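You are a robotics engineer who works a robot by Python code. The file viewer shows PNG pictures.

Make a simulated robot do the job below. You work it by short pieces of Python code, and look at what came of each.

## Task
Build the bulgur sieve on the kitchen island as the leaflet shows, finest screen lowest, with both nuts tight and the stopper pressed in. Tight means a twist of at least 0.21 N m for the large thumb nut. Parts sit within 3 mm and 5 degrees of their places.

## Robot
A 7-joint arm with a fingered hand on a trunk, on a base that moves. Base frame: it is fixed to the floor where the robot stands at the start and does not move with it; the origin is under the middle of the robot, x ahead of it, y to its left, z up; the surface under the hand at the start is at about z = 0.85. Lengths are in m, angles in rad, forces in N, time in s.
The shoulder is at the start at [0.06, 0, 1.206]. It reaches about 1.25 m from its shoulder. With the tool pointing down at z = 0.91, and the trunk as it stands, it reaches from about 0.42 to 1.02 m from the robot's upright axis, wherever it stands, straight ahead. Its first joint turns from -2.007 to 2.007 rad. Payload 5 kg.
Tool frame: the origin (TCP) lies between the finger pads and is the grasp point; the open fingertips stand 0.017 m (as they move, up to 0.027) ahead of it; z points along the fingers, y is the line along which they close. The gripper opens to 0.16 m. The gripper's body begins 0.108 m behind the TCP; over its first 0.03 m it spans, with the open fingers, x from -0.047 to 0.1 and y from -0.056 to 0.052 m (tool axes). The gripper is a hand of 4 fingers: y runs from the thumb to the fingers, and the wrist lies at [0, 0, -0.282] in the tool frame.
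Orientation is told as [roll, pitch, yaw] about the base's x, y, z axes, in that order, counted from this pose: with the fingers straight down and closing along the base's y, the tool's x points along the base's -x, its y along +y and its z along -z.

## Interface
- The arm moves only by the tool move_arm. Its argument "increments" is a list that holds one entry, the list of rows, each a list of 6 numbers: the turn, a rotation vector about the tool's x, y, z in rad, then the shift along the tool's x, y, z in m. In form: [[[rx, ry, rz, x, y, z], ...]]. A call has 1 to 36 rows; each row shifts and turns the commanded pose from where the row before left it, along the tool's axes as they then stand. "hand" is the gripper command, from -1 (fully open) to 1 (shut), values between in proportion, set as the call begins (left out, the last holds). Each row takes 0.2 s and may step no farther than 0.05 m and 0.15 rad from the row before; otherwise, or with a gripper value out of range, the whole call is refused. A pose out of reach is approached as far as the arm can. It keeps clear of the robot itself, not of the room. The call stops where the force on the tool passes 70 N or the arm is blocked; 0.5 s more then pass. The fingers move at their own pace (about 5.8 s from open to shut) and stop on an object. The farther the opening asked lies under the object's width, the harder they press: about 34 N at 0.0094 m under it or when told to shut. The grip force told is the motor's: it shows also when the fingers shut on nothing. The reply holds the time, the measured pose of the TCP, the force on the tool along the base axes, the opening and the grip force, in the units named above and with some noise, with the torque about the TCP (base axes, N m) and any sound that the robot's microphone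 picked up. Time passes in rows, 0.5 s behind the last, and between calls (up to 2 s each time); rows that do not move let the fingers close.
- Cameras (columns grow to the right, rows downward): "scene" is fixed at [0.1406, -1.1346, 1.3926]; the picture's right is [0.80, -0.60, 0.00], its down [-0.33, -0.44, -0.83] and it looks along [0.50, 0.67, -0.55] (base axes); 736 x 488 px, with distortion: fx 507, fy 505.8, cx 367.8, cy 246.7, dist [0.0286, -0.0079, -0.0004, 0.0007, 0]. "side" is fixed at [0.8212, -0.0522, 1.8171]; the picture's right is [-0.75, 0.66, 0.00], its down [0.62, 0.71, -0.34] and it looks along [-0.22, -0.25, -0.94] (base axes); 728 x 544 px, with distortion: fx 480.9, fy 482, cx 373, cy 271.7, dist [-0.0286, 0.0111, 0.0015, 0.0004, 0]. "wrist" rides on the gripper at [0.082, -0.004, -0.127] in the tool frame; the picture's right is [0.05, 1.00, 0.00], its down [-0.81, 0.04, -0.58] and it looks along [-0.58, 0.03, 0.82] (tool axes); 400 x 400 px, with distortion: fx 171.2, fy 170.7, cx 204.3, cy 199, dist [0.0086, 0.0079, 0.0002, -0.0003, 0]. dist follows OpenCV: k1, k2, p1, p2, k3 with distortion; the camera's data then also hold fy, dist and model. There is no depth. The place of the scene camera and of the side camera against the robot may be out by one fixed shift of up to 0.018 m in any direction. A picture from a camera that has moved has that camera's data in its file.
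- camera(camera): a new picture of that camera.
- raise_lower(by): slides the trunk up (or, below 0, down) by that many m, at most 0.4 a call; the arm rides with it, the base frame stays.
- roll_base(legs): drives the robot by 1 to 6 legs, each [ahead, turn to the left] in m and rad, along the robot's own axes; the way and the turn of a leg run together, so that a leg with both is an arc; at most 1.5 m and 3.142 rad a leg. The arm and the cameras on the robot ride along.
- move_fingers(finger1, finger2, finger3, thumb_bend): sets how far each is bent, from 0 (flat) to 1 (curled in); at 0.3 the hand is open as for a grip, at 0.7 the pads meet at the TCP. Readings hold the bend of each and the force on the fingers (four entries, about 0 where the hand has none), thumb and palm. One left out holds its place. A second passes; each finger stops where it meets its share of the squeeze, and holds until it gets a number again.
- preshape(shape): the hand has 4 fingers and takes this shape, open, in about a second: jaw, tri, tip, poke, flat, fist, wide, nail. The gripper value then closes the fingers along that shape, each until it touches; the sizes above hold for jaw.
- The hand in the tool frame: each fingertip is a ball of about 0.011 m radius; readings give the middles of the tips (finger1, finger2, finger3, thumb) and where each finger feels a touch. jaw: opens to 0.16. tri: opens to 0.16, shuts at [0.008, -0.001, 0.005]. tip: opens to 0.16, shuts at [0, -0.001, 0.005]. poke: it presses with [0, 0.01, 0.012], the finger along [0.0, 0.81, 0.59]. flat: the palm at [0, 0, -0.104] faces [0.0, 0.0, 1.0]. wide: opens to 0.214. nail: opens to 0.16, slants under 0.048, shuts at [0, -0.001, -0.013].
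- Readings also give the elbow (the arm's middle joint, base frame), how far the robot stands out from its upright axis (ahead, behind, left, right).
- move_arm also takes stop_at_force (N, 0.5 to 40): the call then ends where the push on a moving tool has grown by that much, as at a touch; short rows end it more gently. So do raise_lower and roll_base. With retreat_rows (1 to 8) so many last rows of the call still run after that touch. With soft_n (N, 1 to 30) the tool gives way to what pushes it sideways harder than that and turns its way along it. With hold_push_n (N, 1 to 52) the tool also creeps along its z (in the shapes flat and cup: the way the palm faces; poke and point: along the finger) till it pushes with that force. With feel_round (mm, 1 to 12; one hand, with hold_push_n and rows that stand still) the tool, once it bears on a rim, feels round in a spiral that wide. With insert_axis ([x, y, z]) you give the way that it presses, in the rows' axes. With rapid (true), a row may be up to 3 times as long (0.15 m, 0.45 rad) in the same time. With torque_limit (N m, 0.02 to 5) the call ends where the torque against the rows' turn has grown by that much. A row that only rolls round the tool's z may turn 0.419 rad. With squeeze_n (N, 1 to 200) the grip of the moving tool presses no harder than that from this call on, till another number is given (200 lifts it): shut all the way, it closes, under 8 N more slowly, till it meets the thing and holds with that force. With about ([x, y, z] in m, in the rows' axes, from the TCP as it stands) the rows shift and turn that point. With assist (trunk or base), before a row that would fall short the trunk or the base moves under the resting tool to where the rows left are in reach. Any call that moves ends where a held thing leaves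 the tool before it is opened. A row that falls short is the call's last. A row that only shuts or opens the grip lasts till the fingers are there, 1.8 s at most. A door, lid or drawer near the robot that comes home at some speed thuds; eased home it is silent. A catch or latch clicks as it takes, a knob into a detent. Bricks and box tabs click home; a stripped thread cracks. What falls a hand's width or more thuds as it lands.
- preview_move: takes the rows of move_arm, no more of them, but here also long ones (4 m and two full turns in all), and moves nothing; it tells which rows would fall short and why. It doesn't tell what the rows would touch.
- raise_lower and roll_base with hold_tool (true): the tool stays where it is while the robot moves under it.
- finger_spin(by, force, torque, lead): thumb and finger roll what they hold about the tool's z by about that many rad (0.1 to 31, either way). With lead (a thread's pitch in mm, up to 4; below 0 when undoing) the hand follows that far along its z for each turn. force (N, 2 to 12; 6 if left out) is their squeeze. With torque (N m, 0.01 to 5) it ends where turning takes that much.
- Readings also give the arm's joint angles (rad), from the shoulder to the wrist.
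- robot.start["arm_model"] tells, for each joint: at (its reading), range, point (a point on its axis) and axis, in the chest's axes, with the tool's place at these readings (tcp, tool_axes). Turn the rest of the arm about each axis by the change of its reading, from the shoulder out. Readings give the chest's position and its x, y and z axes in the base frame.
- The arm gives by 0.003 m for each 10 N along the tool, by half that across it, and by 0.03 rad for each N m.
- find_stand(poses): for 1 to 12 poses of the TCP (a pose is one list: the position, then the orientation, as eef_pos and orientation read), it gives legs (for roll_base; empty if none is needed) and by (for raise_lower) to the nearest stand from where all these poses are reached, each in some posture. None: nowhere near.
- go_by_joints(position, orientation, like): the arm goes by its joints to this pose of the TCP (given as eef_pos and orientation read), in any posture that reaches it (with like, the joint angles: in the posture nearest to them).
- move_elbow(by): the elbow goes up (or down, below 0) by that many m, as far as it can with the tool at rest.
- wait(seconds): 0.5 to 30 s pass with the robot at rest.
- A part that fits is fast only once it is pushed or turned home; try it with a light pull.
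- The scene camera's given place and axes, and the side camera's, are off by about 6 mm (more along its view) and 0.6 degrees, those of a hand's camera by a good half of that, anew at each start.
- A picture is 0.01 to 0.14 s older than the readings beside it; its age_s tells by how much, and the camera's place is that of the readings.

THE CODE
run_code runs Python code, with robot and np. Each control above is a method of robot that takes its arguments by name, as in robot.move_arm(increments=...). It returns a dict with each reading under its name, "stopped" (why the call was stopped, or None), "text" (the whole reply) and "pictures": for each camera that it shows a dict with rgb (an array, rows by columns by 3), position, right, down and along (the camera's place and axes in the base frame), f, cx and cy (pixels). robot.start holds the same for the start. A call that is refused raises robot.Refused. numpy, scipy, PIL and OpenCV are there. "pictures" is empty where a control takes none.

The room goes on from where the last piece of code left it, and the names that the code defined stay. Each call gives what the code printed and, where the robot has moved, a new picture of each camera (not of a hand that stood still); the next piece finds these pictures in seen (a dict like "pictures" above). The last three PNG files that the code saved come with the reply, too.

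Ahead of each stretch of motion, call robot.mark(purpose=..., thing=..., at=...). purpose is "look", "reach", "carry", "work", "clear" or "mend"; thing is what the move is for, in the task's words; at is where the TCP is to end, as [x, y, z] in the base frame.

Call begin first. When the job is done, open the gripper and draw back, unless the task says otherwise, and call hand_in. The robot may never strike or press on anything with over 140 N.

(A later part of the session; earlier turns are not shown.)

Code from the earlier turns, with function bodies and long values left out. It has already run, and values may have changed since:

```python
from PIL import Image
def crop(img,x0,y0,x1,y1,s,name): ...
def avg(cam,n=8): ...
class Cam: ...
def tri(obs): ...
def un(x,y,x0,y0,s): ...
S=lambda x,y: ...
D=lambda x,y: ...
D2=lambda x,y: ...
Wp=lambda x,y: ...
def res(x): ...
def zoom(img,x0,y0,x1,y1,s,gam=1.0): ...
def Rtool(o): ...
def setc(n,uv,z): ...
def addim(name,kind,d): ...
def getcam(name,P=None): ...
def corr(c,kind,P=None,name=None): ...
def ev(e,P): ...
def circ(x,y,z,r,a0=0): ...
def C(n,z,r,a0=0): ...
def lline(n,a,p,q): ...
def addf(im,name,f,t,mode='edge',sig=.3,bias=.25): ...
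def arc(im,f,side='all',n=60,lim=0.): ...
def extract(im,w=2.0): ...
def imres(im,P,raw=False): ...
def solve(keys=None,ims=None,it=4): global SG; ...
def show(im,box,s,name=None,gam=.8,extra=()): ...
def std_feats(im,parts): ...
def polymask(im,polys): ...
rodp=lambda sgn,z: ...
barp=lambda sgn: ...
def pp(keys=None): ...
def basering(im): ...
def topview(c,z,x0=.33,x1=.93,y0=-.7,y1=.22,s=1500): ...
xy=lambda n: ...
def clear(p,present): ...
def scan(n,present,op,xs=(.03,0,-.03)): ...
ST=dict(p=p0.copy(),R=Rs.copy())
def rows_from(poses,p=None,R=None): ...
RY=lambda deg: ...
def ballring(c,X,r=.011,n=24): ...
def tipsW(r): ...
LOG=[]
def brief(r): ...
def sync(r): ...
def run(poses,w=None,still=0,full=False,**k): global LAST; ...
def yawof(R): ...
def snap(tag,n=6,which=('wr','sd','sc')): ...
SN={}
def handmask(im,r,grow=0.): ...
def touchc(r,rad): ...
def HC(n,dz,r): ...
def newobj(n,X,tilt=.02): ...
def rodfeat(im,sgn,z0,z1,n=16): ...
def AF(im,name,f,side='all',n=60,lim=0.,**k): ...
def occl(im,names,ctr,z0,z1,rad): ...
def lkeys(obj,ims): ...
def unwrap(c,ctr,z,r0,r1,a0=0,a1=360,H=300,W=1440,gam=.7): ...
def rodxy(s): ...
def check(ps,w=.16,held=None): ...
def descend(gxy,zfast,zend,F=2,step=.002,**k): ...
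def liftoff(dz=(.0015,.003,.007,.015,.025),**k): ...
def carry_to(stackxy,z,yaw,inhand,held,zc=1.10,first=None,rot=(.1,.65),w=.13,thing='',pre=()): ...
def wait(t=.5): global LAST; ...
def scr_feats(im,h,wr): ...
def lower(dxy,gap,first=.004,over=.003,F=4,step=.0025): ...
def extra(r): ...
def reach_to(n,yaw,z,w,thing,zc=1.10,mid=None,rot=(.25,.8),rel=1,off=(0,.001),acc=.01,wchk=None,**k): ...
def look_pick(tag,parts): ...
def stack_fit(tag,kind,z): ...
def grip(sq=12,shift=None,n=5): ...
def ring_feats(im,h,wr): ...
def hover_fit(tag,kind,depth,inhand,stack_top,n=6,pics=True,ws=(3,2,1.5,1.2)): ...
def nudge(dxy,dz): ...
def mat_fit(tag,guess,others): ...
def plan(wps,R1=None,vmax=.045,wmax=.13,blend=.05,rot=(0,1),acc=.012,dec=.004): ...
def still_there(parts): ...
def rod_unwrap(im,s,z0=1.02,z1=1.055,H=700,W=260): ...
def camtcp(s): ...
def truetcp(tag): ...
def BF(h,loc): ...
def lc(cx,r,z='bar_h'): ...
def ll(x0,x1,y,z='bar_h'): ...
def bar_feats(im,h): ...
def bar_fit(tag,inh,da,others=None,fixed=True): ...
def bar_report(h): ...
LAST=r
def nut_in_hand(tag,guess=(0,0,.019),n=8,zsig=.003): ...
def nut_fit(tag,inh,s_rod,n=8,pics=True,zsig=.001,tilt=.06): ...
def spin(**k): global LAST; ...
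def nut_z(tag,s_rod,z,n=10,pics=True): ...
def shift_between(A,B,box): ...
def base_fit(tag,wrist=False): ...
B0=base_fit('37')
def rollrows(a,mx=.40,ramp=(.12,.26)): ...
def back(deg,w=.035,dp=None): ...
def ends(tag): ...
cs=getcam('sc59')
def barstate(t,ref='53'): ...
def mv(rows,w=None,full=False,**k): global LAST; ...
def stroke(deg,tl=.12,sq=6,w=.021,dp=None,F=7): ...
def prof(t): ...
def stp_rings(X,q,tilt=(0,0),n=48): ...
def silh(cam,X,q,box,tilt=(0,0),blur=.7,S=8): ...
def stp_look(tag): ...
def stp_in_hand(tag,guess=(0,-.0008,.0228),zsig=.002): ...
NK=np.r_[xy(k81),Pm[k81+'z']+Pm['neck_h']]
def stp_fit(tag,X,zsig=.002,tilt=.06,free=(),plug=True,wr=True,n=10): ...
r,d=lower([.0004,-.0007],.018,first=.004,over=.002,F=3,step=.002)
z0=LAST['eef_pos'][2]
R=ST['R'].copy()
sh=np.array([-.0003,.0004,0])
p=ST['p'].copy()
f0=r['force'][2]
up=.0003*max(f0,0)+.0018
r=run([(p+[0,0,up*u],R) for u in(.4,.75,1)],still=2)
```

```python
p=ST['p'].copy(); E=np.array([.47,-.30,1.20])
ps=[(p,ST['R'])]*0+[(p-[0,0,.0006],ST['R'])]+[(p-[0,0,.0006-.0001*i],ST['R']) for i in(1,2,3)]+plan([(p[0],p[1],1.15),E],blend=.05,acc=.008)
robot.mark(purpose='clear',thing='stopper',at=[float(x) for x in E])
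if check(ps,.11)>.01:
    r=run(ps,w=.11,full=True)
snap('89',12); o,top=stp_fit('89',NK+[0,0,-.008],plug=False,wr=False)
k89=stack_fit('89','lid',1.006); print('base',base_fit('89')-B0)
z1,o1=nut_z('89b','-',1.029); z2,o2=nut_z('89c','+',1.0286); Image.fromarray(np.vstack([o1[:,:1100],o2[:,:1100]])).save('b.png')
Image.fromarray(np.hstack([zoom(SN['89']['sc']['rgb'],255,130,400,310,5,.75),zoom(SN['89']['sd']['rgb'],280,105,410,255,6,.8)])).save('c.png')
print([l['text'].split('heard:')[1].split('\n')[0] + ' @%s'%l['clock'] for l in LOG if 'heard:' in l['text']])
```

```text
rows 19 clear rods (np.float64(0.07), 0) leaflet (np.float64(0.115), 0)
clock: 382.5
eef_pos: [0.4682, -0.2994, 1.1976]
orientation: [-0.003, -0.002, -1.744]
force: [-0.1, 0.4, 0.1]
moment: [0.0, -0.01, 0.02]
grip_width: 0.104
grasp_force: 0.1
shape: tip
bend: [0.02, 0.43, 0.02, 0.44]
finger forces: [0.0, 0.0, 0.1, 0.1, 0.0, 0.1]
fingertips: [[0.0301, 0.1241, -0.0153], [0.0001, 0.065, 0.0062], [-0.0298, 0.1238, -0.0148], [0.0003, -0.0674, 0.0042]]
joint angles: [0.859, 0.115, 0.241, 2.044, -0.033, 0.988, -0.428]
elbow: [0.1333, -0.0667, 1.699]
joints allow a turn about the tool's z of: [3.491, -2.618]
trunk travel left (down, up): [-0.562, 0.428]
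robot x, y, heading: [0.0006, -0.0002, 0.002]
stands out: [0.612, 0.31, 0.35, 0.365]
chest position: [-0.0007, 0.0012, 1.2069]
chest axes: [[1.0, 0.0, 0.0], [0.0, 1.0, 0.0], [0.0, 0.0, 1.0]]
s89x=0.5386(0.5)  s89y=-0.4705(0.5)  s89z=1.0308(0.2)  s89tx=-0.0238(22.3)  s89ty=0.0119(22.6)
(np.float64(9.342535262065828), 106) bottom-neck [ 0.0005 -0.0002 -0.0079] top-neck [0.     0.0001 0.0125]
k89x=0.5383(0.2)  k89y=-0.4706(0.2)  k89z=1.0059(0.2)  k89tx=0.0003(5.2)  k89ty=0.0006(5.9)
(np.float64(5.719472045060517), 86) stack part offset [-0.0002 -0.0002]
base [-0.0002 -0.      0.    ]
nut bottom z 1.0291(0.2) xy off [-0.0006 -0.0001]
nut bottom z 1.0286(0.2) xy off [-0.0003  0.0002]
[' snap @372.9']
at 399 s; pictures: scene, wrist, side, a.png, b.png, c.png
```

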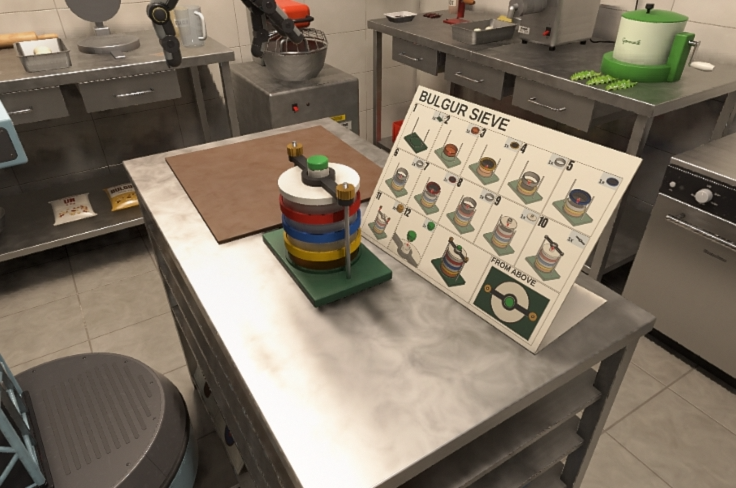

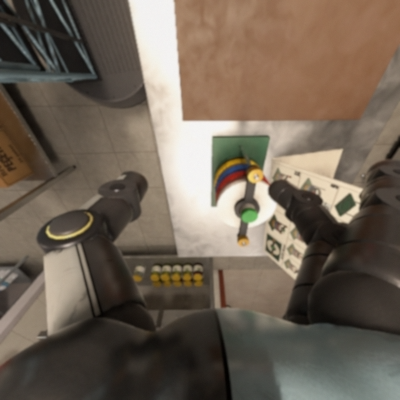

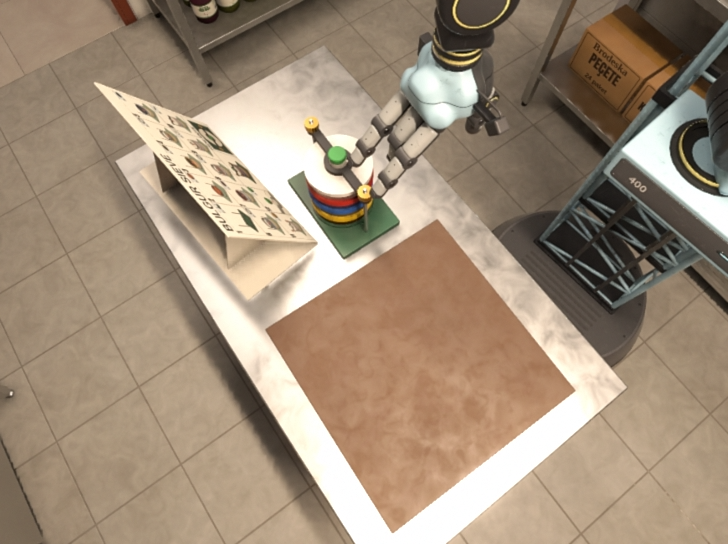

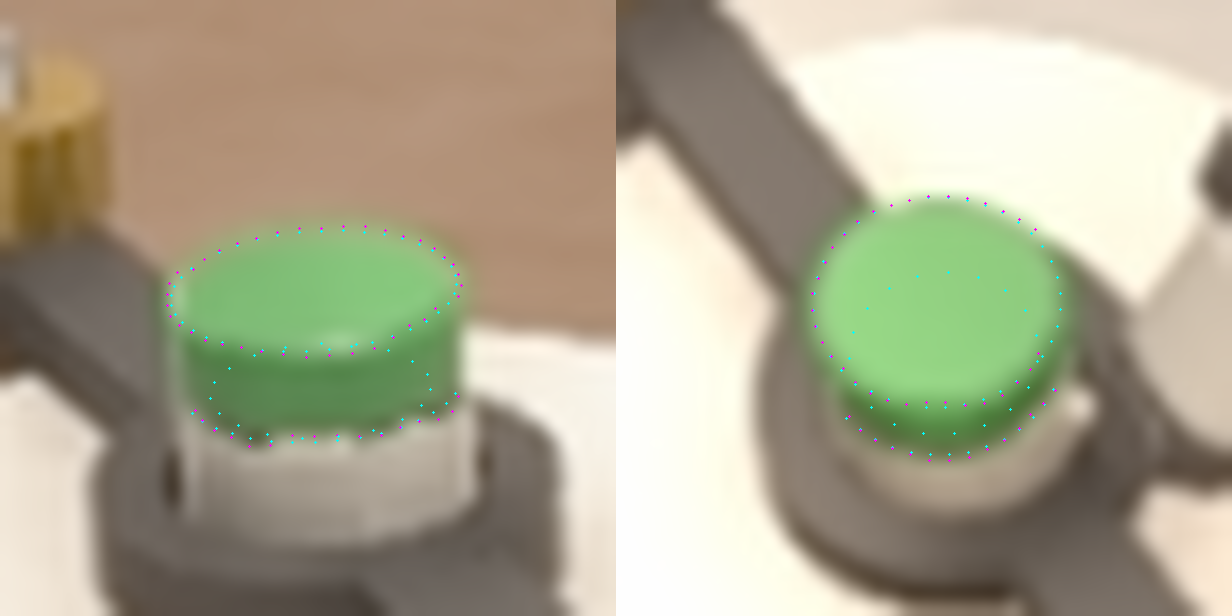

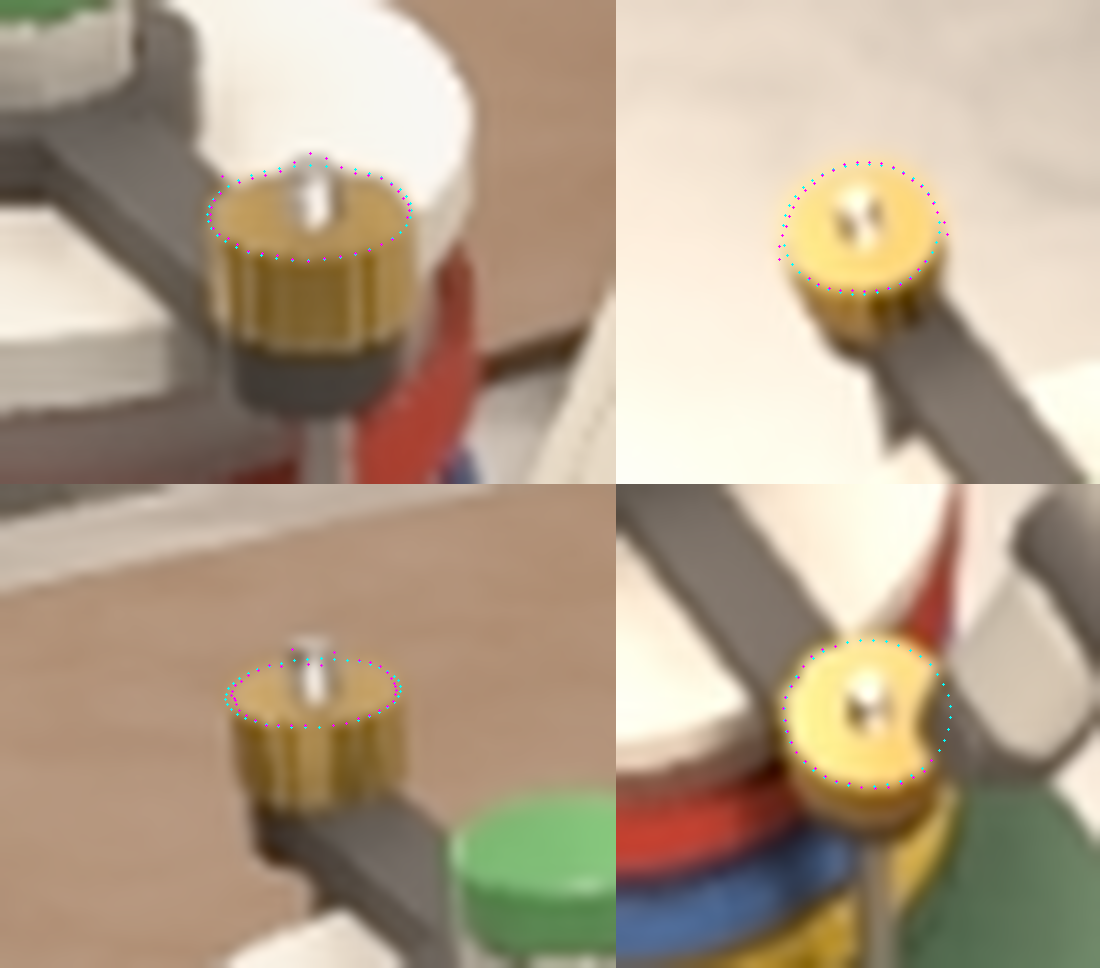

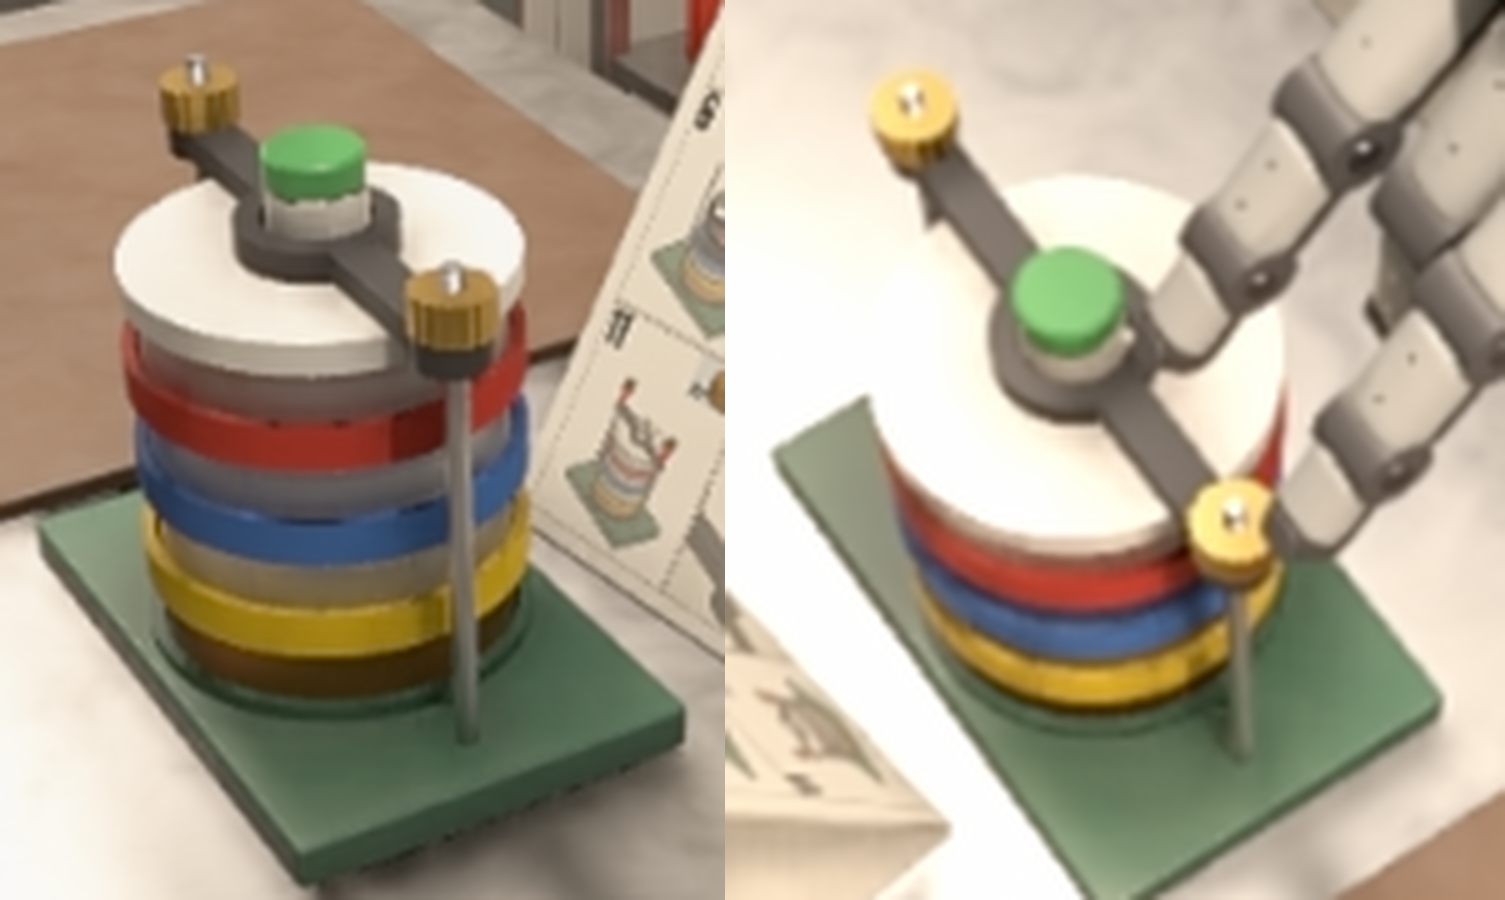

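```python
snap('90',10,which=('sc','sd'))
u=cs.proj(np.r_[rodxy('-'),1.035])[0].astype(int); v=cs.proj(np.r_[rodxy('+'),1.035])[0].astype(int)
for a,b in(('81','90'),('89','90')):
    A=SN[a]['sc']['rgb']; B=SN[b]['sc']['rgb']
    print(a,b,'knurl far',shift_between(A,B,(u[0]-7,u[1]+3,u[0]+7,u[1]+9)),'knurl near',shift_between(A,B,(v[0]-6,v[1]+1,v[0]+7,v[1]+7)),'lid',shift_between(A,B,(274,172,300,205)),'red',shift_between(A,B,(276,200,310,228)),'blue',shift_between(A,B,(279,222,310,245)),'yel',shift_between(A,B,(280,243,315,265)))
S0=robot.start['pictures']['scene']['rgb'].astype(float)
print('leaflet',shift_between(S0,SN['90']['sc']['rgb'],(480,130,620,320)),'mat',shift_between(S0,SN['90']['sc']['rgb'],(160,150,185,190)))
Image.fromarray(np.vstack([np.hstack([zoom(SN[t]['sc']['rgb'],c[0]-14,c[1]-12,c[0]+14,c[1]+16,14,.65) for t in('81','89','90')]) for c in(u,v)])).save('a.png')
```

```text
81 90 knurl far (array([0., 0.], dtype=float32), 1.0) knurl near (array([ 0.04, -0.04], dtype=float32), 0.99) lid (array([ 0.18, -0.02], dtype=float32), 0.99) red (array([ 0.1 , -0.03], dtype=float32), 0.98) blue (array([ 0.02, -0.04], dtype=float32), 0.99) yel (array([ 0.02, -0.01], dtype=float32), 0.99)
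89 90 knurl far (array([-0.01, -0.  ], dtype=float32), 1.0) knurl near (array([-0.  ,  0.02], dtype=float32), 1.0) lid (array([-0., -0.], dtype=float32), 1.0) red (array([-0.01, -0.01], dtype=float32), 1.0) blue (array([-0., -0.], dtype=float32), 1.0) yel (array([0., 0.], dtype=float32), 1.0)
leaflet (array([-0.,  0.], dtype=float32), 1.0) mat (array([0.17, 0.22], dtype=float32), 0.66)
at 404 s; pictures: a.png
```

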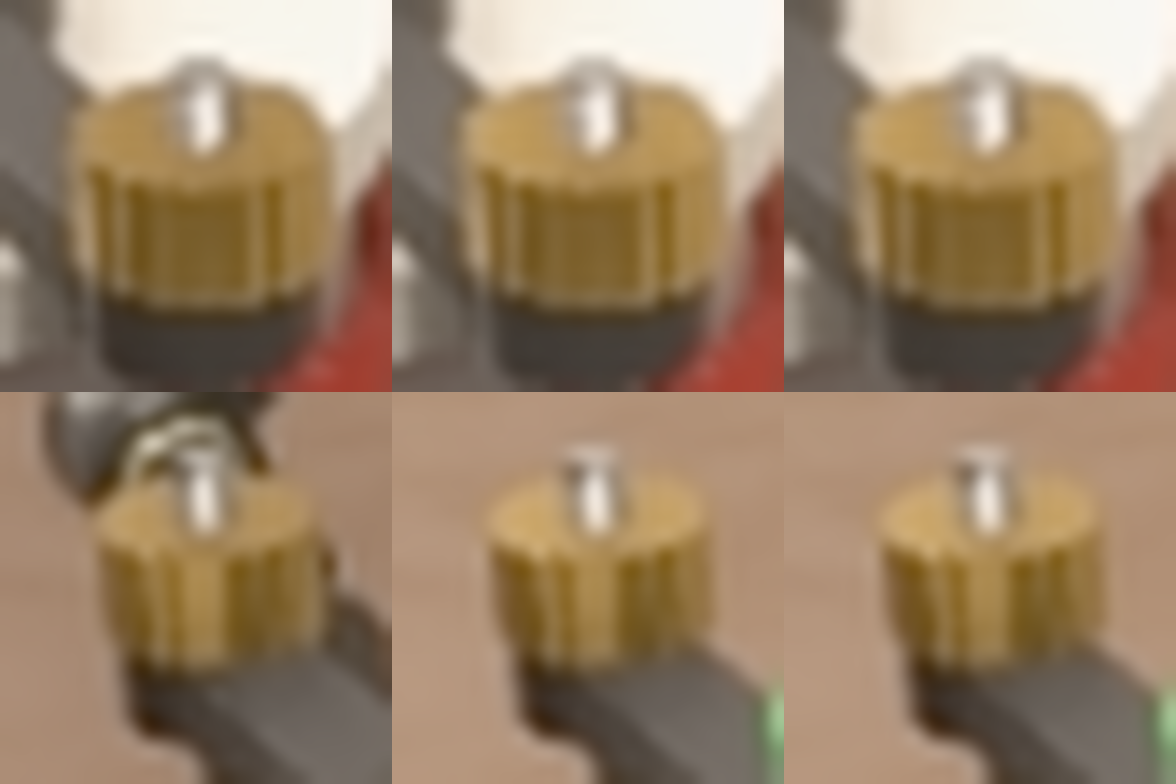

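Request:
hand_in()

```text
Handed in.
```

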